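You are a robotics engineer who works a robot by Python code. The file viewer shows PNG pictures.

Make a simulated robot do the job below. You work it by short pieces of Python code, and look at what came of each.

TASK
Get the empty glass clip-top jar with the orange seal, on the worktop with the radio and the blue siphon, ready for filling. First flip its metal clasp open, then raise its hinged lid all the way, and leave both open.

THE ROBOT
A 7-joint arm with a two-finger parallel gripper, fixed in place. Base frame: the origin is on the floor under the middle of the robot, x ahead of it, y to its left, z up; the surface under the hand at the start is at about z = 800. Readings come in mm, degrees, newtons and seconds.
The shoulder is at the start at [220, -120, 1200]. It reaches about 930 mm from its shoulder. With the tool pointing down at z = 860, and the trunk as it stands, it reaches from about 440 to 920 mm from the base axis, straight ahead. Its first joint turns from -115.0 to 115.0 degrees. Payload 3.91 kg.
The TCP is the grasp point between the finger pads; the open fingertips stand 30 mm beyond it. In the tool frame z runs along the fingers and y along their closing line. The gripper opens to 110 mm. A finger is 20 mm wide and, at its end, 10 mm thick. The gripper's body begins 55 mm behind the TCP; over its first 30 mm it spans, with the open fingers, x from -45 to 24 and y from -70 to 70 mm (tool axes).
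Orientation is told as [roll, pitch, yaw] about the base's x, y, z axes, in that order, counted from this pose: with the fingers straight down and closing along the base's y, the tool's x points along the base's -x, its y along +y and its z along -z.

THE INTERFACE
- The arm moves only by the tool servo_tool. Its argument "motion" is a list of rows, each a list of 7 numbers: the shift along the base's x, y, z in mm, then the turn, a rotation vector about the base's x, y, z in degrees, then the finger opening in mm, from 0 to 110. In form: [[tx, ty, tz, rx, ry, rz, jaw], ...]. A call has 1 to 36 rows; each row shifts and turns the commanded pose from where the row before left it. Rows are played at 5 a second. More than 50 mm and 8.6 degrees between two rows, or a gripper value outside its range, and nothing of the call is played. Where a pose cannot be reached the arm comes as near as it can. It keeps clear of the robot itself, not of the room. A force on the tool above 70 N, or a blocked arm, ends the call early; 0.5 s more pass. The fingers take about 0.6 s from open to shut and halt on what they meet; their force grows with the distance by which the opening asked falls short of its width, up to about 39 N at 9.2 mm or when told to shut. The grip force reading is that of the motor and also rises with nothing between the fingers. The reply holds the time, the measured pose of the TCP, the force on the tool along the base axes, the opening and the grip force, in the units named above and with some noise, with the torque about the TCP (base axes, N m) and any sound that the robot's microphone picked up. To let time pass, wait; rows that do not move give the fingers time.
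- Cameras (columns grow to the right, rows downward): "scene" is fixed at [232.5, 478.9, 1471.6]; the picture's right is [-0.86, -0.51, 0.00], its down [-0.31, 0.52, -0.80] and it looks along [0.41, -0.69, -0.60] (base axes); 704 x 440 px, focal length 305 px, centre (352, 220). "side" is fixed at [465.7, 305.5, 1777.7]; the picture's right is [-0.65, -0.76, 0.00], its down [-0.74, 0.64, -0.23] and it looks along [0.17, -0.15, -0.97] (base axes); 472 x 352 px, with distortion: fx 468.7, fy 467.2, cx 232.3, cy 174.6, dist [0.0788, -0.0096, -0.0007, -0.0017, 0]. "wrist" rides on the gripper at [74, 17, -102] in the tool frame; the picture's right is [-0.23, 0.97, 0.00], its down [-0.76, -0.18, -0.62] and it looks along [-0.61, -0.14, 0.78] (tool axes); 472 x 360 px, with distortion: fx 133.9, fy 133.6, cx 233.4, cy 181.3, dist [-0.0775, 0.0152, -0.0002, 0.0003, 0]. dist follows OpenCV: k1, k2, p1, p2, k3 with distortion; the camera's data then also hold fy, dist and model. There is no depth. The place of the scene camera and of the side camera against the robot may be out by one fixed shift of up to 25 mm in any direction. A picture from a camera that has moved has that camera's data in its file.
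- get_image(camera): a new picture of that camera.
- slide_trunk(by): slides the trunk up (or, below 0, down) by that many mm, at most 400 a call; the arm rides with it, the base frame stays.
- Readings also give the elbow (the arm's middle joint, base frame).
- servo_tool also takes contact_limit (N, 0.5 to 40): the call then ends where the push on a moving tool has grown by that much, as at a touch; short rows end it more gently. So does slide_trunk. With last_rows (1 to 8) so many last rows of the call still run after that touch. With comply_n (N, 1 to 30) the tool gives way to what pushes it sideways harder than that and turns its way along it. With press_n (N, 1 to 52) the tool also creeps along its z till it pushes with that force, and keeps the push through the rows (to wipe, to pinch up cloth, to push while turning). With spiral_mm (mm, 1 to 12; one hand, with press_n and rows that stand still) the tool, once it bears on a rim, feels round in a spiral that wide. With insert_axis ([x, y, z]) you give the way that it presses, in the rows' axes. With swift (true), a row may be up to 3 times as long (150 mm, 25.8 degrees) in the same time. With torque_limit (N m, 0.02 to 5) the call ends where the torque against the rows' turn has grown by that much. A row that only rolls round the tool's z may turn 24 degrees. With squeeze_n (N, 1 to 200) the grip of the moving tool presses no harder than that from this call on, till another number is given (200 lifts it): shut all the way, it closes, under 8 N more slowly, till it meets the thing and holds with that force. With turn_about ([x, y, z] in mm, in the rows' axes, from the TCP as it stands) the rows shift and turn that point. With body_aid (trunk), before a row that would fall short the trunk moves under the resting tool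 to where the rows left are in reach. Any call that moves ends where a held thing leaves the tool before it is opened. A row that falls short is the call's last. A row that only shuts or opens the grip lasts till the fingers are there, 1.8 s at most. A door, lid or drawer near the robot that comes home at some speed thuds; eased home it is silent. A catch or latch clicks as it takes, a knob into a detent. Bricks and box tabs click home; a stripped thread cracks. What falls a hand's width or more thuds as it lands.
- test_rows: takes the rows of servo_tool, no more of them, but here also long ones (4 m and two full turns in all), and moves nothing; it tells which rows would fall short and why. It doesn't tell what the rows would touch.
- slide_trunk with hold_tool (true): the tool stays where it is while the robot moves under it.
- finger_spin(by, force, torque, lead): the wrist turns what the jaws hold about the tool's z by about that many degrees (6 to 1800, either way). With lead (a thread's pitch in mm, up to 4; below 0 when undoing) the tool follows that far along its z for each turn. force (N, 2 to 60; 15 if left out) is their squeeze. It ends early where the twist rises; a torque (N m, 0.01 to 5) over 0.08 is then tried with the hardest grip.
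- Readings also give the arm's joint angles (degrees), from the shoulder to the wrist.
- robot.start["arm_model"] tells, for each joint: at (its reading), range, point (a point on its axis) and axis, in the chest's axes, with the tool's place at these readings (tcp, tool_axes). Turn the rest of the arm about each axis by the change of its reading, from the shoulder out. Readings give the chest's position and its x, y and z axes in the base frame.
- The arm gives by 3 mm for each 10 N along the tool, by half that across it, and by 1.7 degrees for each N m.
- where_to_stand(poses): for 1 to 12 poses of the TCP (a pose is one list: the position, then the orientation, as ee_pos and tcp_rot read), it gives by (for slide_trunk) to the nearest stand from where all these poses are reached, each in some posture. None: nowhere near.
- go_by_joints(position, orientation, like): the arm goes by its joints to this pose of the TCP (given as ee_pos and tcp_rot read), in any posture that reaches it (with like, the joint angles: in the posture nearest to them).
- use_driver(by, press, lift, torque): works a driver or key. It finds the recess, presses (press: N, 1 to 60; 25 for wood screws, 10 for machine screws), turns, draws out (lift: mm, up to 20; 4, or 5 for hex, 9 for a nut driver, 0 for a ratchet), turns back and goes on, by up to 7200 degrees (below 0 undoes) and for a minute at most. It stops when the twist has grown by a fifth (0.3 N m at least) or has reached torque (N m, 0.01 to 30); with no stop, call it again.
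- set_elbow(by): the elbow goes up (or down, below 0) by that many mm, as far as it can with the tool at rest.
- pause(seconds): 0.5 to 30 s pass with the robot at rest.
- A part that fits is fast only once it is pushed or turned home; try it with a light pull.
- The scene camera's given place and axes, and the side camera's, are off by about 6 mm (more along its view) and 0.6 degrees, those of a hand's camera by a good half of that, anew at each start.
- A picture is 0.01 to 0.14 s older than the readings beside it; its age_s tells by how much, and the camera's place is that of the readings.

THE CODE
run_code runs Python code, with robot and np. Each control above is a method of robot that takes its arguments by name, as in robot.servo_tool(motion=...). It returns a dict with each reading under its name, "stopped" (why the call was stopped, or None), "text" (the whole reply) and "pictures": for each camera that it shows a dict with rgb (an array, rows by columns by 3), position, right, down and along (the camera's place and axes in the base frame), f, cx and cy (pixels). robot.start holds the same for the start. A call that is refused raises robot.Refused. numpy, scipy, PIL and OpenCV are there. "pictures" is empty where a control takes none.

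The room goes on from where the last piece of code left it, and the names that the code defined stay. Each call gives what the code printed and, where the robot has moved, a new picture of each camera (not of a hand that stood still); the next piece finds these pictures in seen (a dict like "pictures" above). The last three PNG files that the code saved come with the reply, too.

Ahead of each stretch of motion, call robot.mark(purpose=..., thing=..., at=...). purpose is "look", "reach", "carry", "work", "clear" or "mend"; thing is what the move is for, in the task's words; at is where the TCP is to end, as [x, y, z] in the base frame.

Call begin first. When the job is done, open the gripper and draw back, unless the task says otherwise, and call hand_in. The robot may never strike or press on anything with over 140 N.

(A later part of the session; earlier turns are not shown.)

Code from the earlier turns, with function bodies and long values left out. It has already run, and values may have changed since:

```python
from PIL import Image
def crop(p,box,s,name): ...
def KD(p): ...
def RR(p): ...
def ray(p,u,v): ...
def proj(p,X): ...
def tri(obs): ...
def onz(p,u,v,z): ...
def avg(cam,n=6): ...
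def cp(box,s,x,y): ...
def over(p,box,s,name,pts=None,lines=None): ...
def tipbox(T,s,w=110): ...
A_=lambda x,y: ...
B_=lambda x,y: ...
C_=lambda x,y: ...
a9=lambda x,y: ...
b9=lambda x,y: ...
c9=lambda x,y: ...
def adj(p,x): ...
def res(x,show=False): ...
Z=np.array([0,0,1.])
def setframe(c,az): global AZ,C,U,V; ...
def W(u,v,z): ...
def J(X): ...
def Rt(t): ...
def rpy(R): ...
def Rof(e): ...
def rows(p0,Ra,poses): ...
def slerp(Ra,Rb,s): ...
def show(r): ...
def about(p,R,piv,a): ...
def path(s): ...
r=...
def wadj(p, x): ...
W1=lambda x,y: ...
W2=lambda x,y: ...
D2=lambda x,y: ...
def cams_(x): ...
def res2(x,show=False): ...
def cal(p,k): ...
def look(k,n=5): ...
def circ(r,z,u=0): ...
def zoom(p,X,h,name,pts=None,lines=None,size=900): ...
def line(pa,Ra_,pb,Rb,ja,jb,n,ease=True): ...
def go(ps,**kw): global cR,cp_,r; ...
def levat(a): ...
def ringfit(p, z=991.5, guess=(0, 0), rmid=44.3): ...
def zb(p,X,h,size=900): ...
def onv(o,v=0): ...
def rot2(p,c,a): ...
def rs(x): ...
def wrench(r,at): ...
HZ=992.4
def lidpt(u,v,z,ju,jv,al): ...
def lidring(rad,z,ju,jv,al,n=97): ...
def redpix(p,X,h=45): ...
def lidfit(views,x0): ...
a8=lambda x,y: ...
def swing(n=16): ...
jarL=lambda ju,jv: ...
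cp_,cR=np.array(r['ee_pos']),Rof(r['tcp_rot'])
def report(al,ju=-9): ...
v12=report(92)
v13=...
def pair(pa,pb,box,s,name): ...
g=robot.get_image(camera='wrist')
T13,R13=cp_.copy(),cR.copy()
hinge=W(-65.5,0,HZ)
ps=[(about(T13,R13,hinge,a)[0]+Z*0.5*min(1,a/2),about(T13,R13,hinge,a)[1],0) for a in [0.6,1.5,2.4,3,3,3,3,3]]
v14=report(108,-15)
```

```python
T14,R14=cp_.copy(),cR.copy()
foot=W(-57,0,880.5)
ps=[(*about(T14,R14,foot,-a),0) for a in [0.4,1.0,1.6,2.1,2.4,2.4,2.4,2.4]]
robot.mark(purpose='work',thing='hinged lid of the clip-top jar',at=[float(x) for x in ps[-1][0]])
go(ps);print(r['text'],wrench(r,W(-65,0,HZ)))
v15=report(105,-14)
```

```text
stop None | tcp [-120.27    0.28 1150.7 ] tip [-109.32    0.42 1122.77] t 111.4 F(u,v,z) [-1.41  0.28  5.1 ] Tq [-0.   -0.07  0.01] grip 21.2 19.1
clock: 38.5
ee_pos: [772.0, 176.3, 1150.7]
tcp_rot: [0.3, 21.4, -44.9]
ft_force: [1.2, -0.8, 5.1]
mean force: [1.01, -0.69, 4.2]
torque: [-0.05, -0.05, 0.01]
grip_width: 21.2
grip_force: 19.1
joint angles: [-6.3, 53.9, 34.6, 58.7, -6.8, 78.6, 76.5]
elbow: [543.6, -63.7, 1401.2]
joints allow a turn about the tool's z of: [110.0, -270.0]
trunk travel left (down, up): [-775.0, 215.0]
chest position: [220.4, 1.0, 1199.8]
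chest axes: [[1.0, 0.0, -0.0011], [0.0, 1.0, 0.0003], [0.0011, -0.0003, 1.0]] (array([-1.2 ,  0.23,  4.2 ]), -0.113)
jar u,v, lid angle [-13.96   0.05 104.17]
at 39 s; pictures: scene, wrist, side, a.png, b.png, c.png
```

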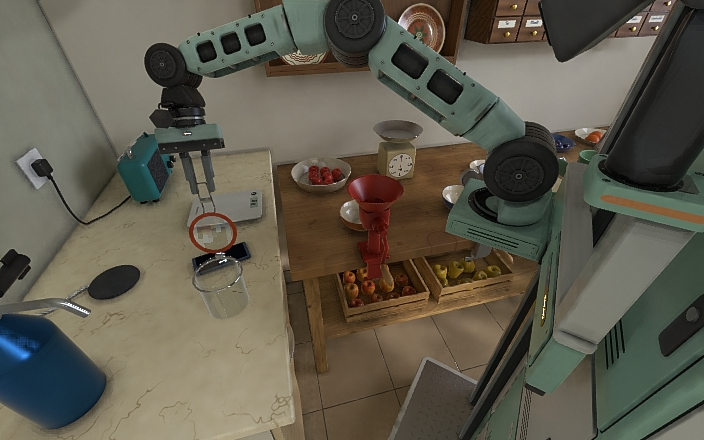

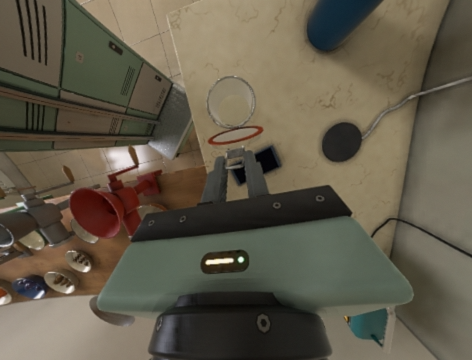

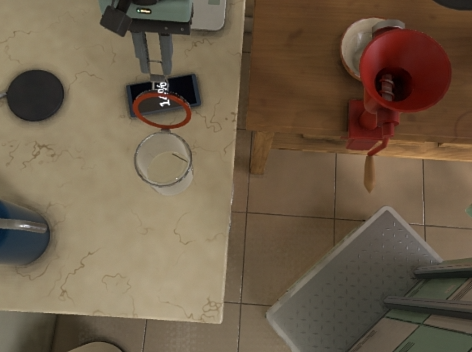

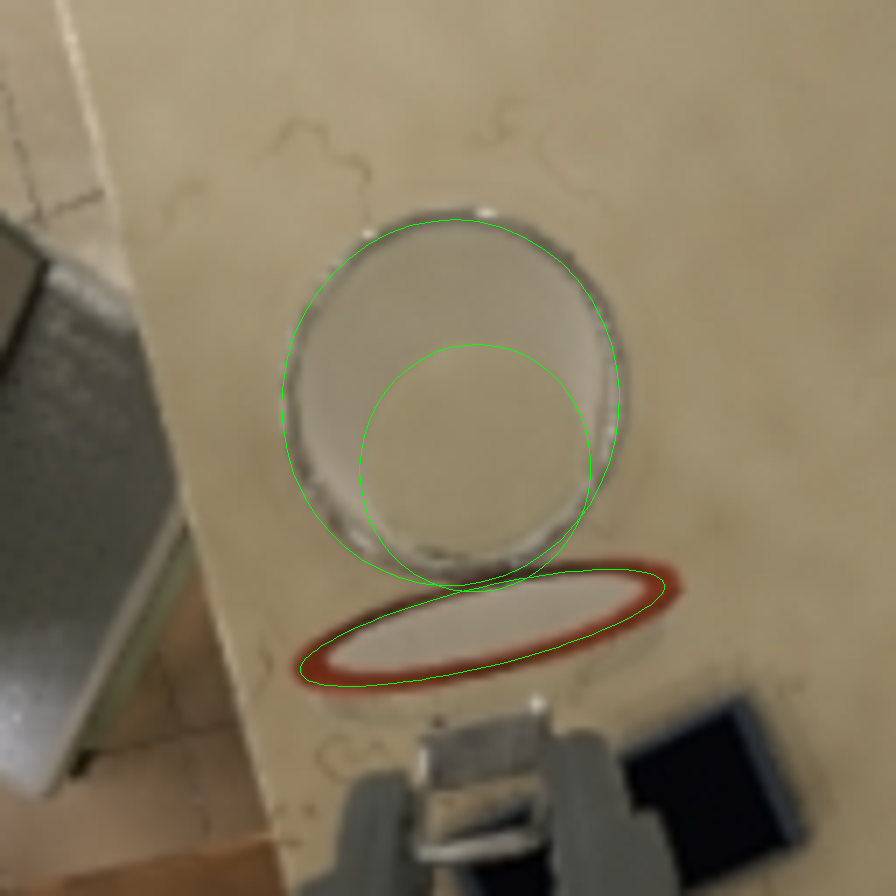

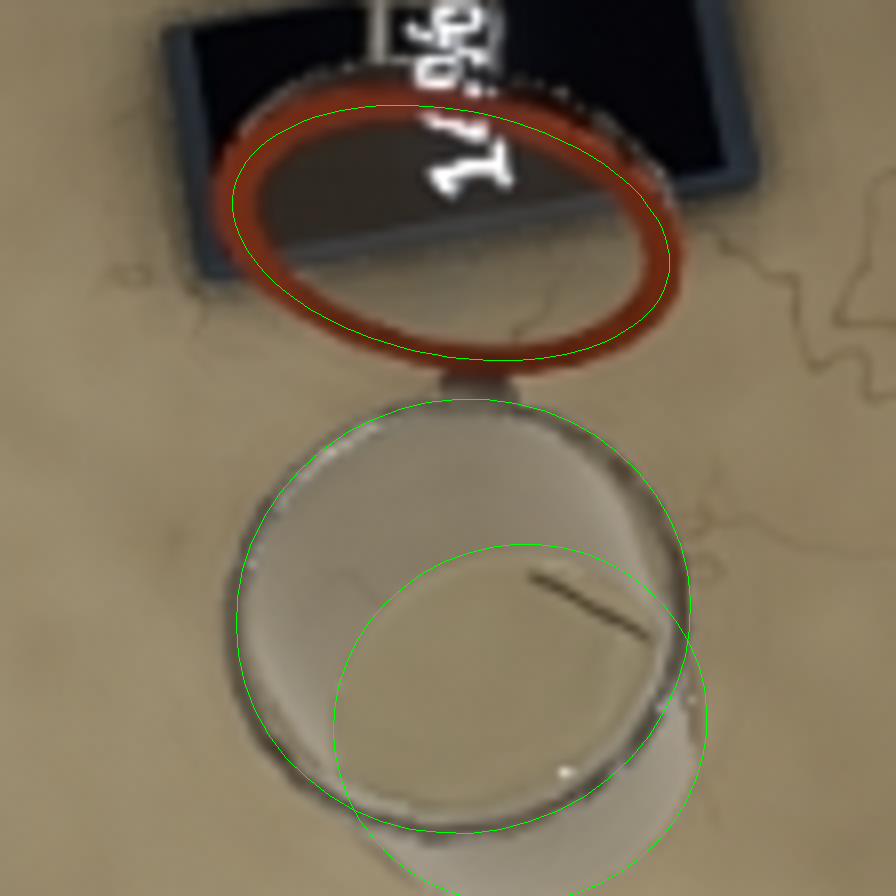

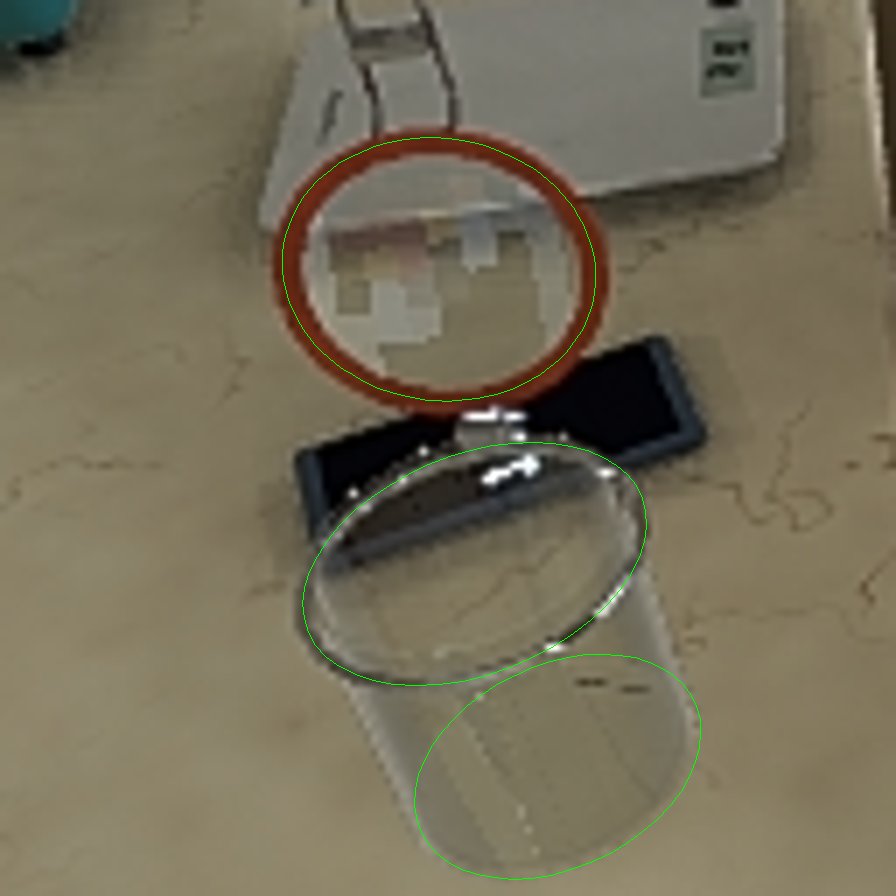

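```python
T15,R15=cp_.copy(),cR.copy();zb_=-R15[:,2]
endp=T15+zb_*55+Z*25-V*110
Rend=slerp(R15,Rt(90),0.7)
ps=[(T15+zb_*0.5,R15,32),(T15+zb_*1,R15,44),(T15+zb_*4,R15,50),(T15+zb_*14,R15,56),(T15+zb_*28,R15,62),(T15+zb_*42+Z*2-V*3,R15,68),
(T15+zb_*52+Z*8-V*16,slerp(R15,Rend,.15),74),(T15+zb_*55+Z*15-V*40,slerp(R15,Rend,.4),80),(T15+zb_*55+Z*20-V*68,slerp(R15,Rend,.65),86),(T15+zb_*55+Z*23-V*92,slerp(R15,Rend,.85),90),(T15+zb_*55+Z*24.5-V*105,slerp(R15,Rend,.96),90),(endp,Rend,90)]
tst=robot.test_rows(motion=rows(cp_,cR,ps))['text'];print(tst)
if 'every row' in tst:
    robot.mark(purpose='clear',thing='clip-top jar',at=[float(x) for x in endp])
    go(ps);print(r['text'])
    v16=report(104,-14)
    pair(v15[1],v16[1],(120,50,205,205),7,'b.png')
    pair(v15[2],v16[2],(175,175,260,330),7,'c.png')
```

```text
every row is in reach
stop None | tcp [-139.92 -109.74 1224.8 ] tip [-136.53 -109.69 1194.99] t 96.5 F(u,v,z) [ 0.07 -0.35 -0.2 ] Tq [-0.02  0.02  0.02] grip 90.0 0.1
clock: 43.6
ee_pos: [708.1, 84.6, 1224.8]
tcp_rot: [0.1, 6.5, -45.1]
ft_force: [-0.3, -0.2, -0.2]
torque: [0.03, 0.0, 0.02]
grip_width: 90.0
grip_force: 0.1
joint angles: [0.9, 30.4, 31.9, 84.7, -9.8, 71.1, 76.1]
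elbow: [442.2, -102.1, 1511.2]
joints allow a turn about the tool's z of: [110.0, -290.0]
trunk travel left (down, up): [-774.0, 216.0]
chest position: [220.2, 0.9, 1199.8]
chest axes: [[1.0, 0.0, -0.001], [0.0, 1.0, 0.0003], [0.001, -0.0003, 1.0]]
jar u,v, lid angle [-13.18   0.54 104.74]
at 44 s; pictures: scene, wrist, side, a.png, b.png, c.png
```

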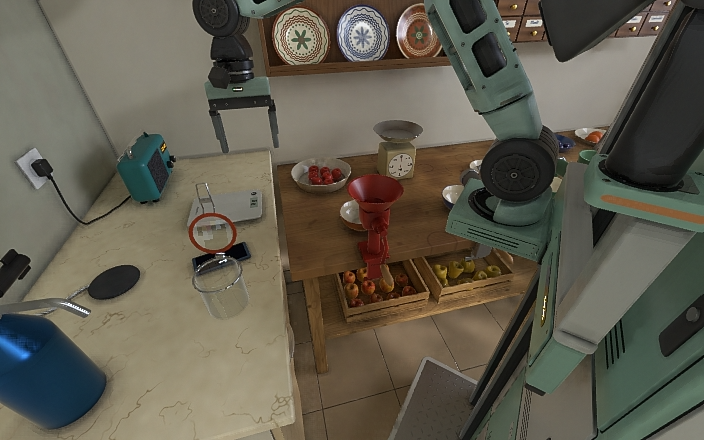

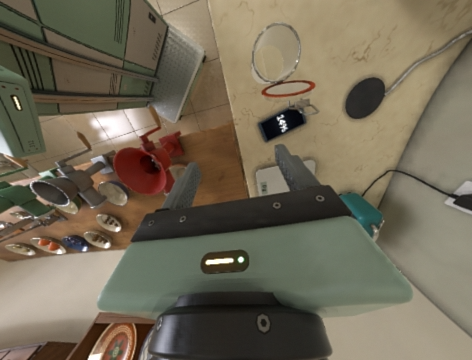

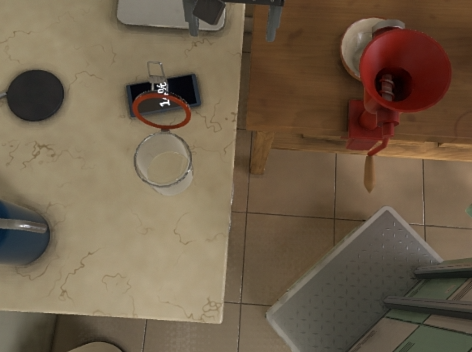

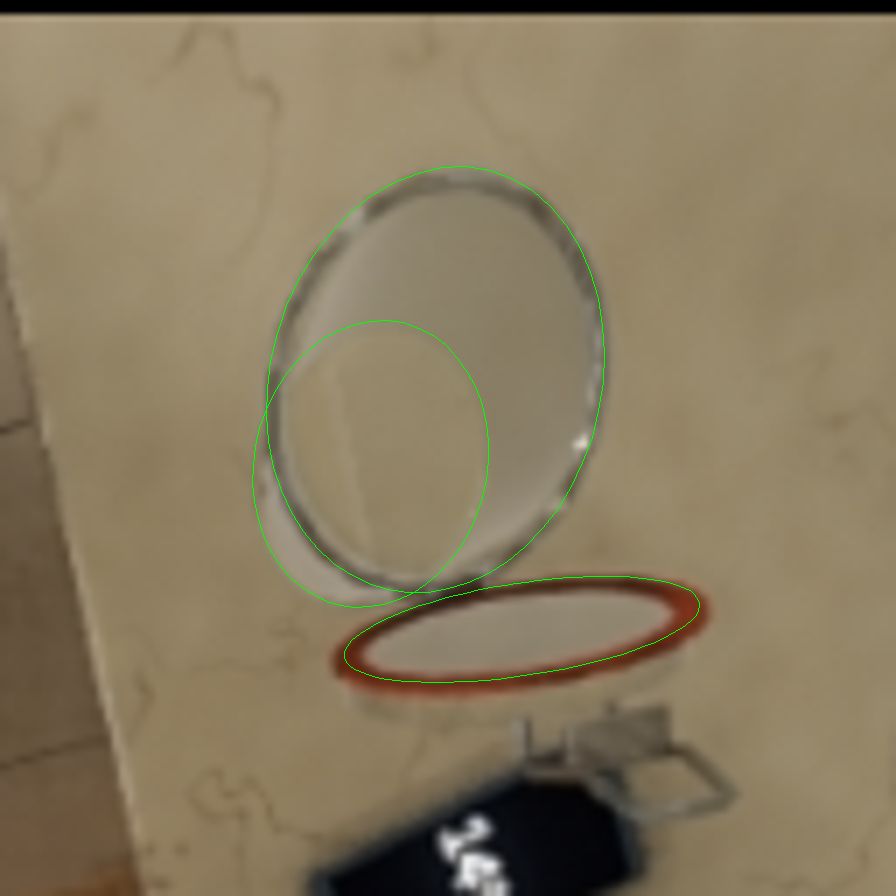

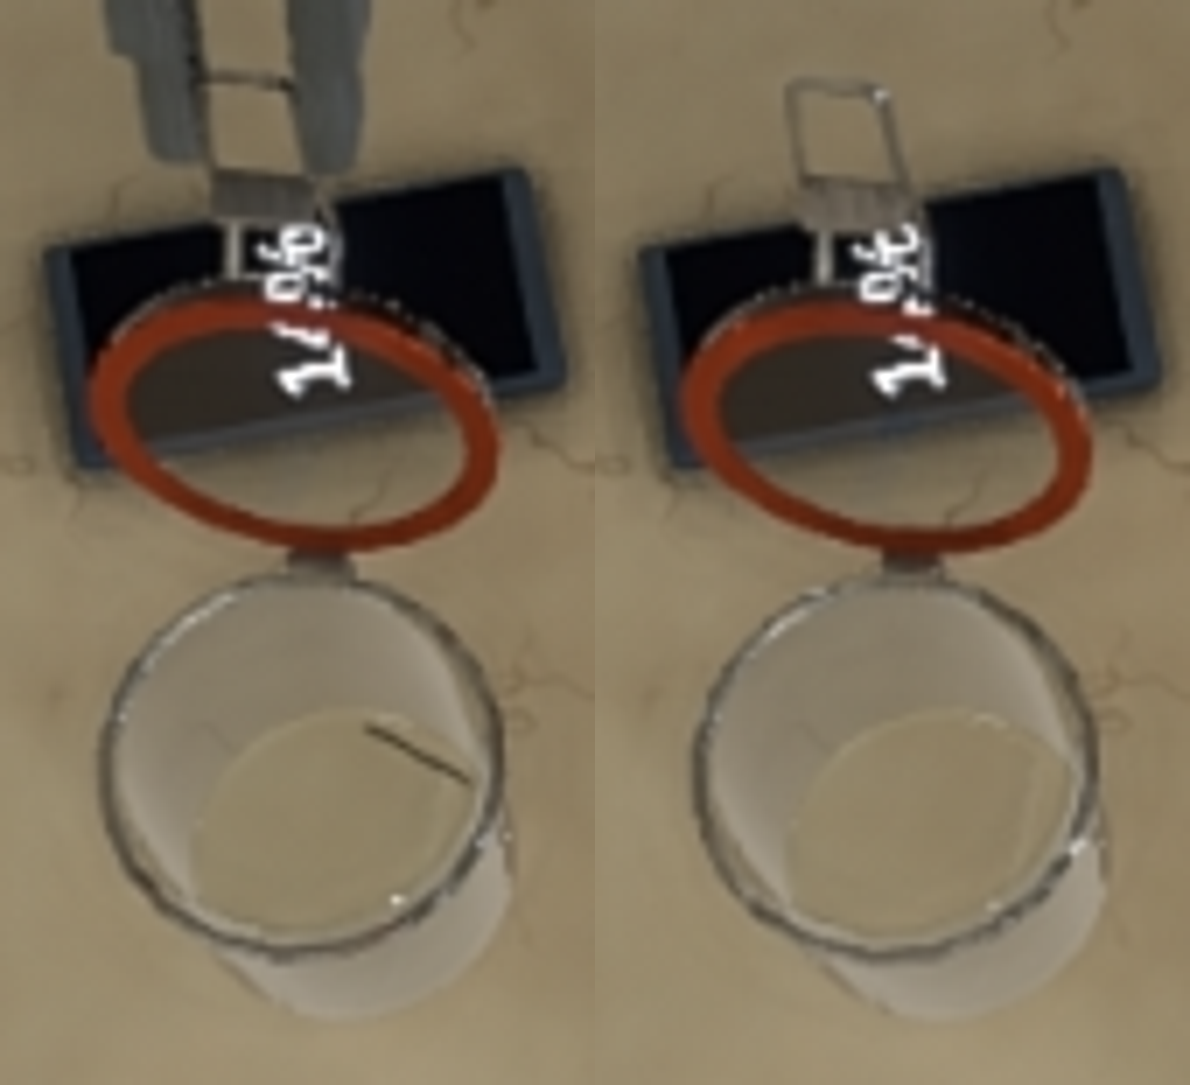

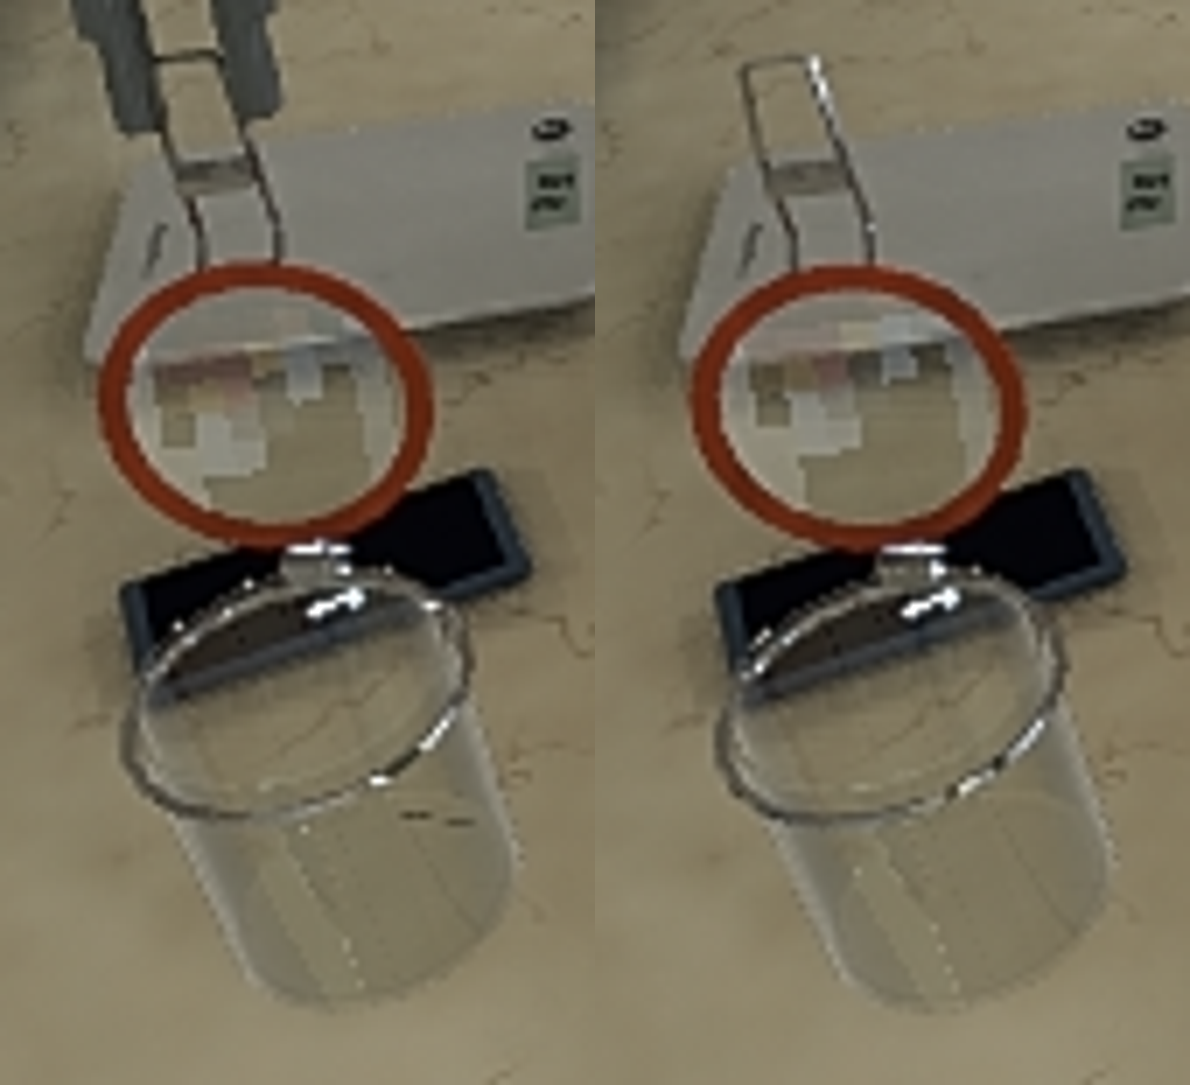

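Request:
hand_in()

```text
Handed in.
```

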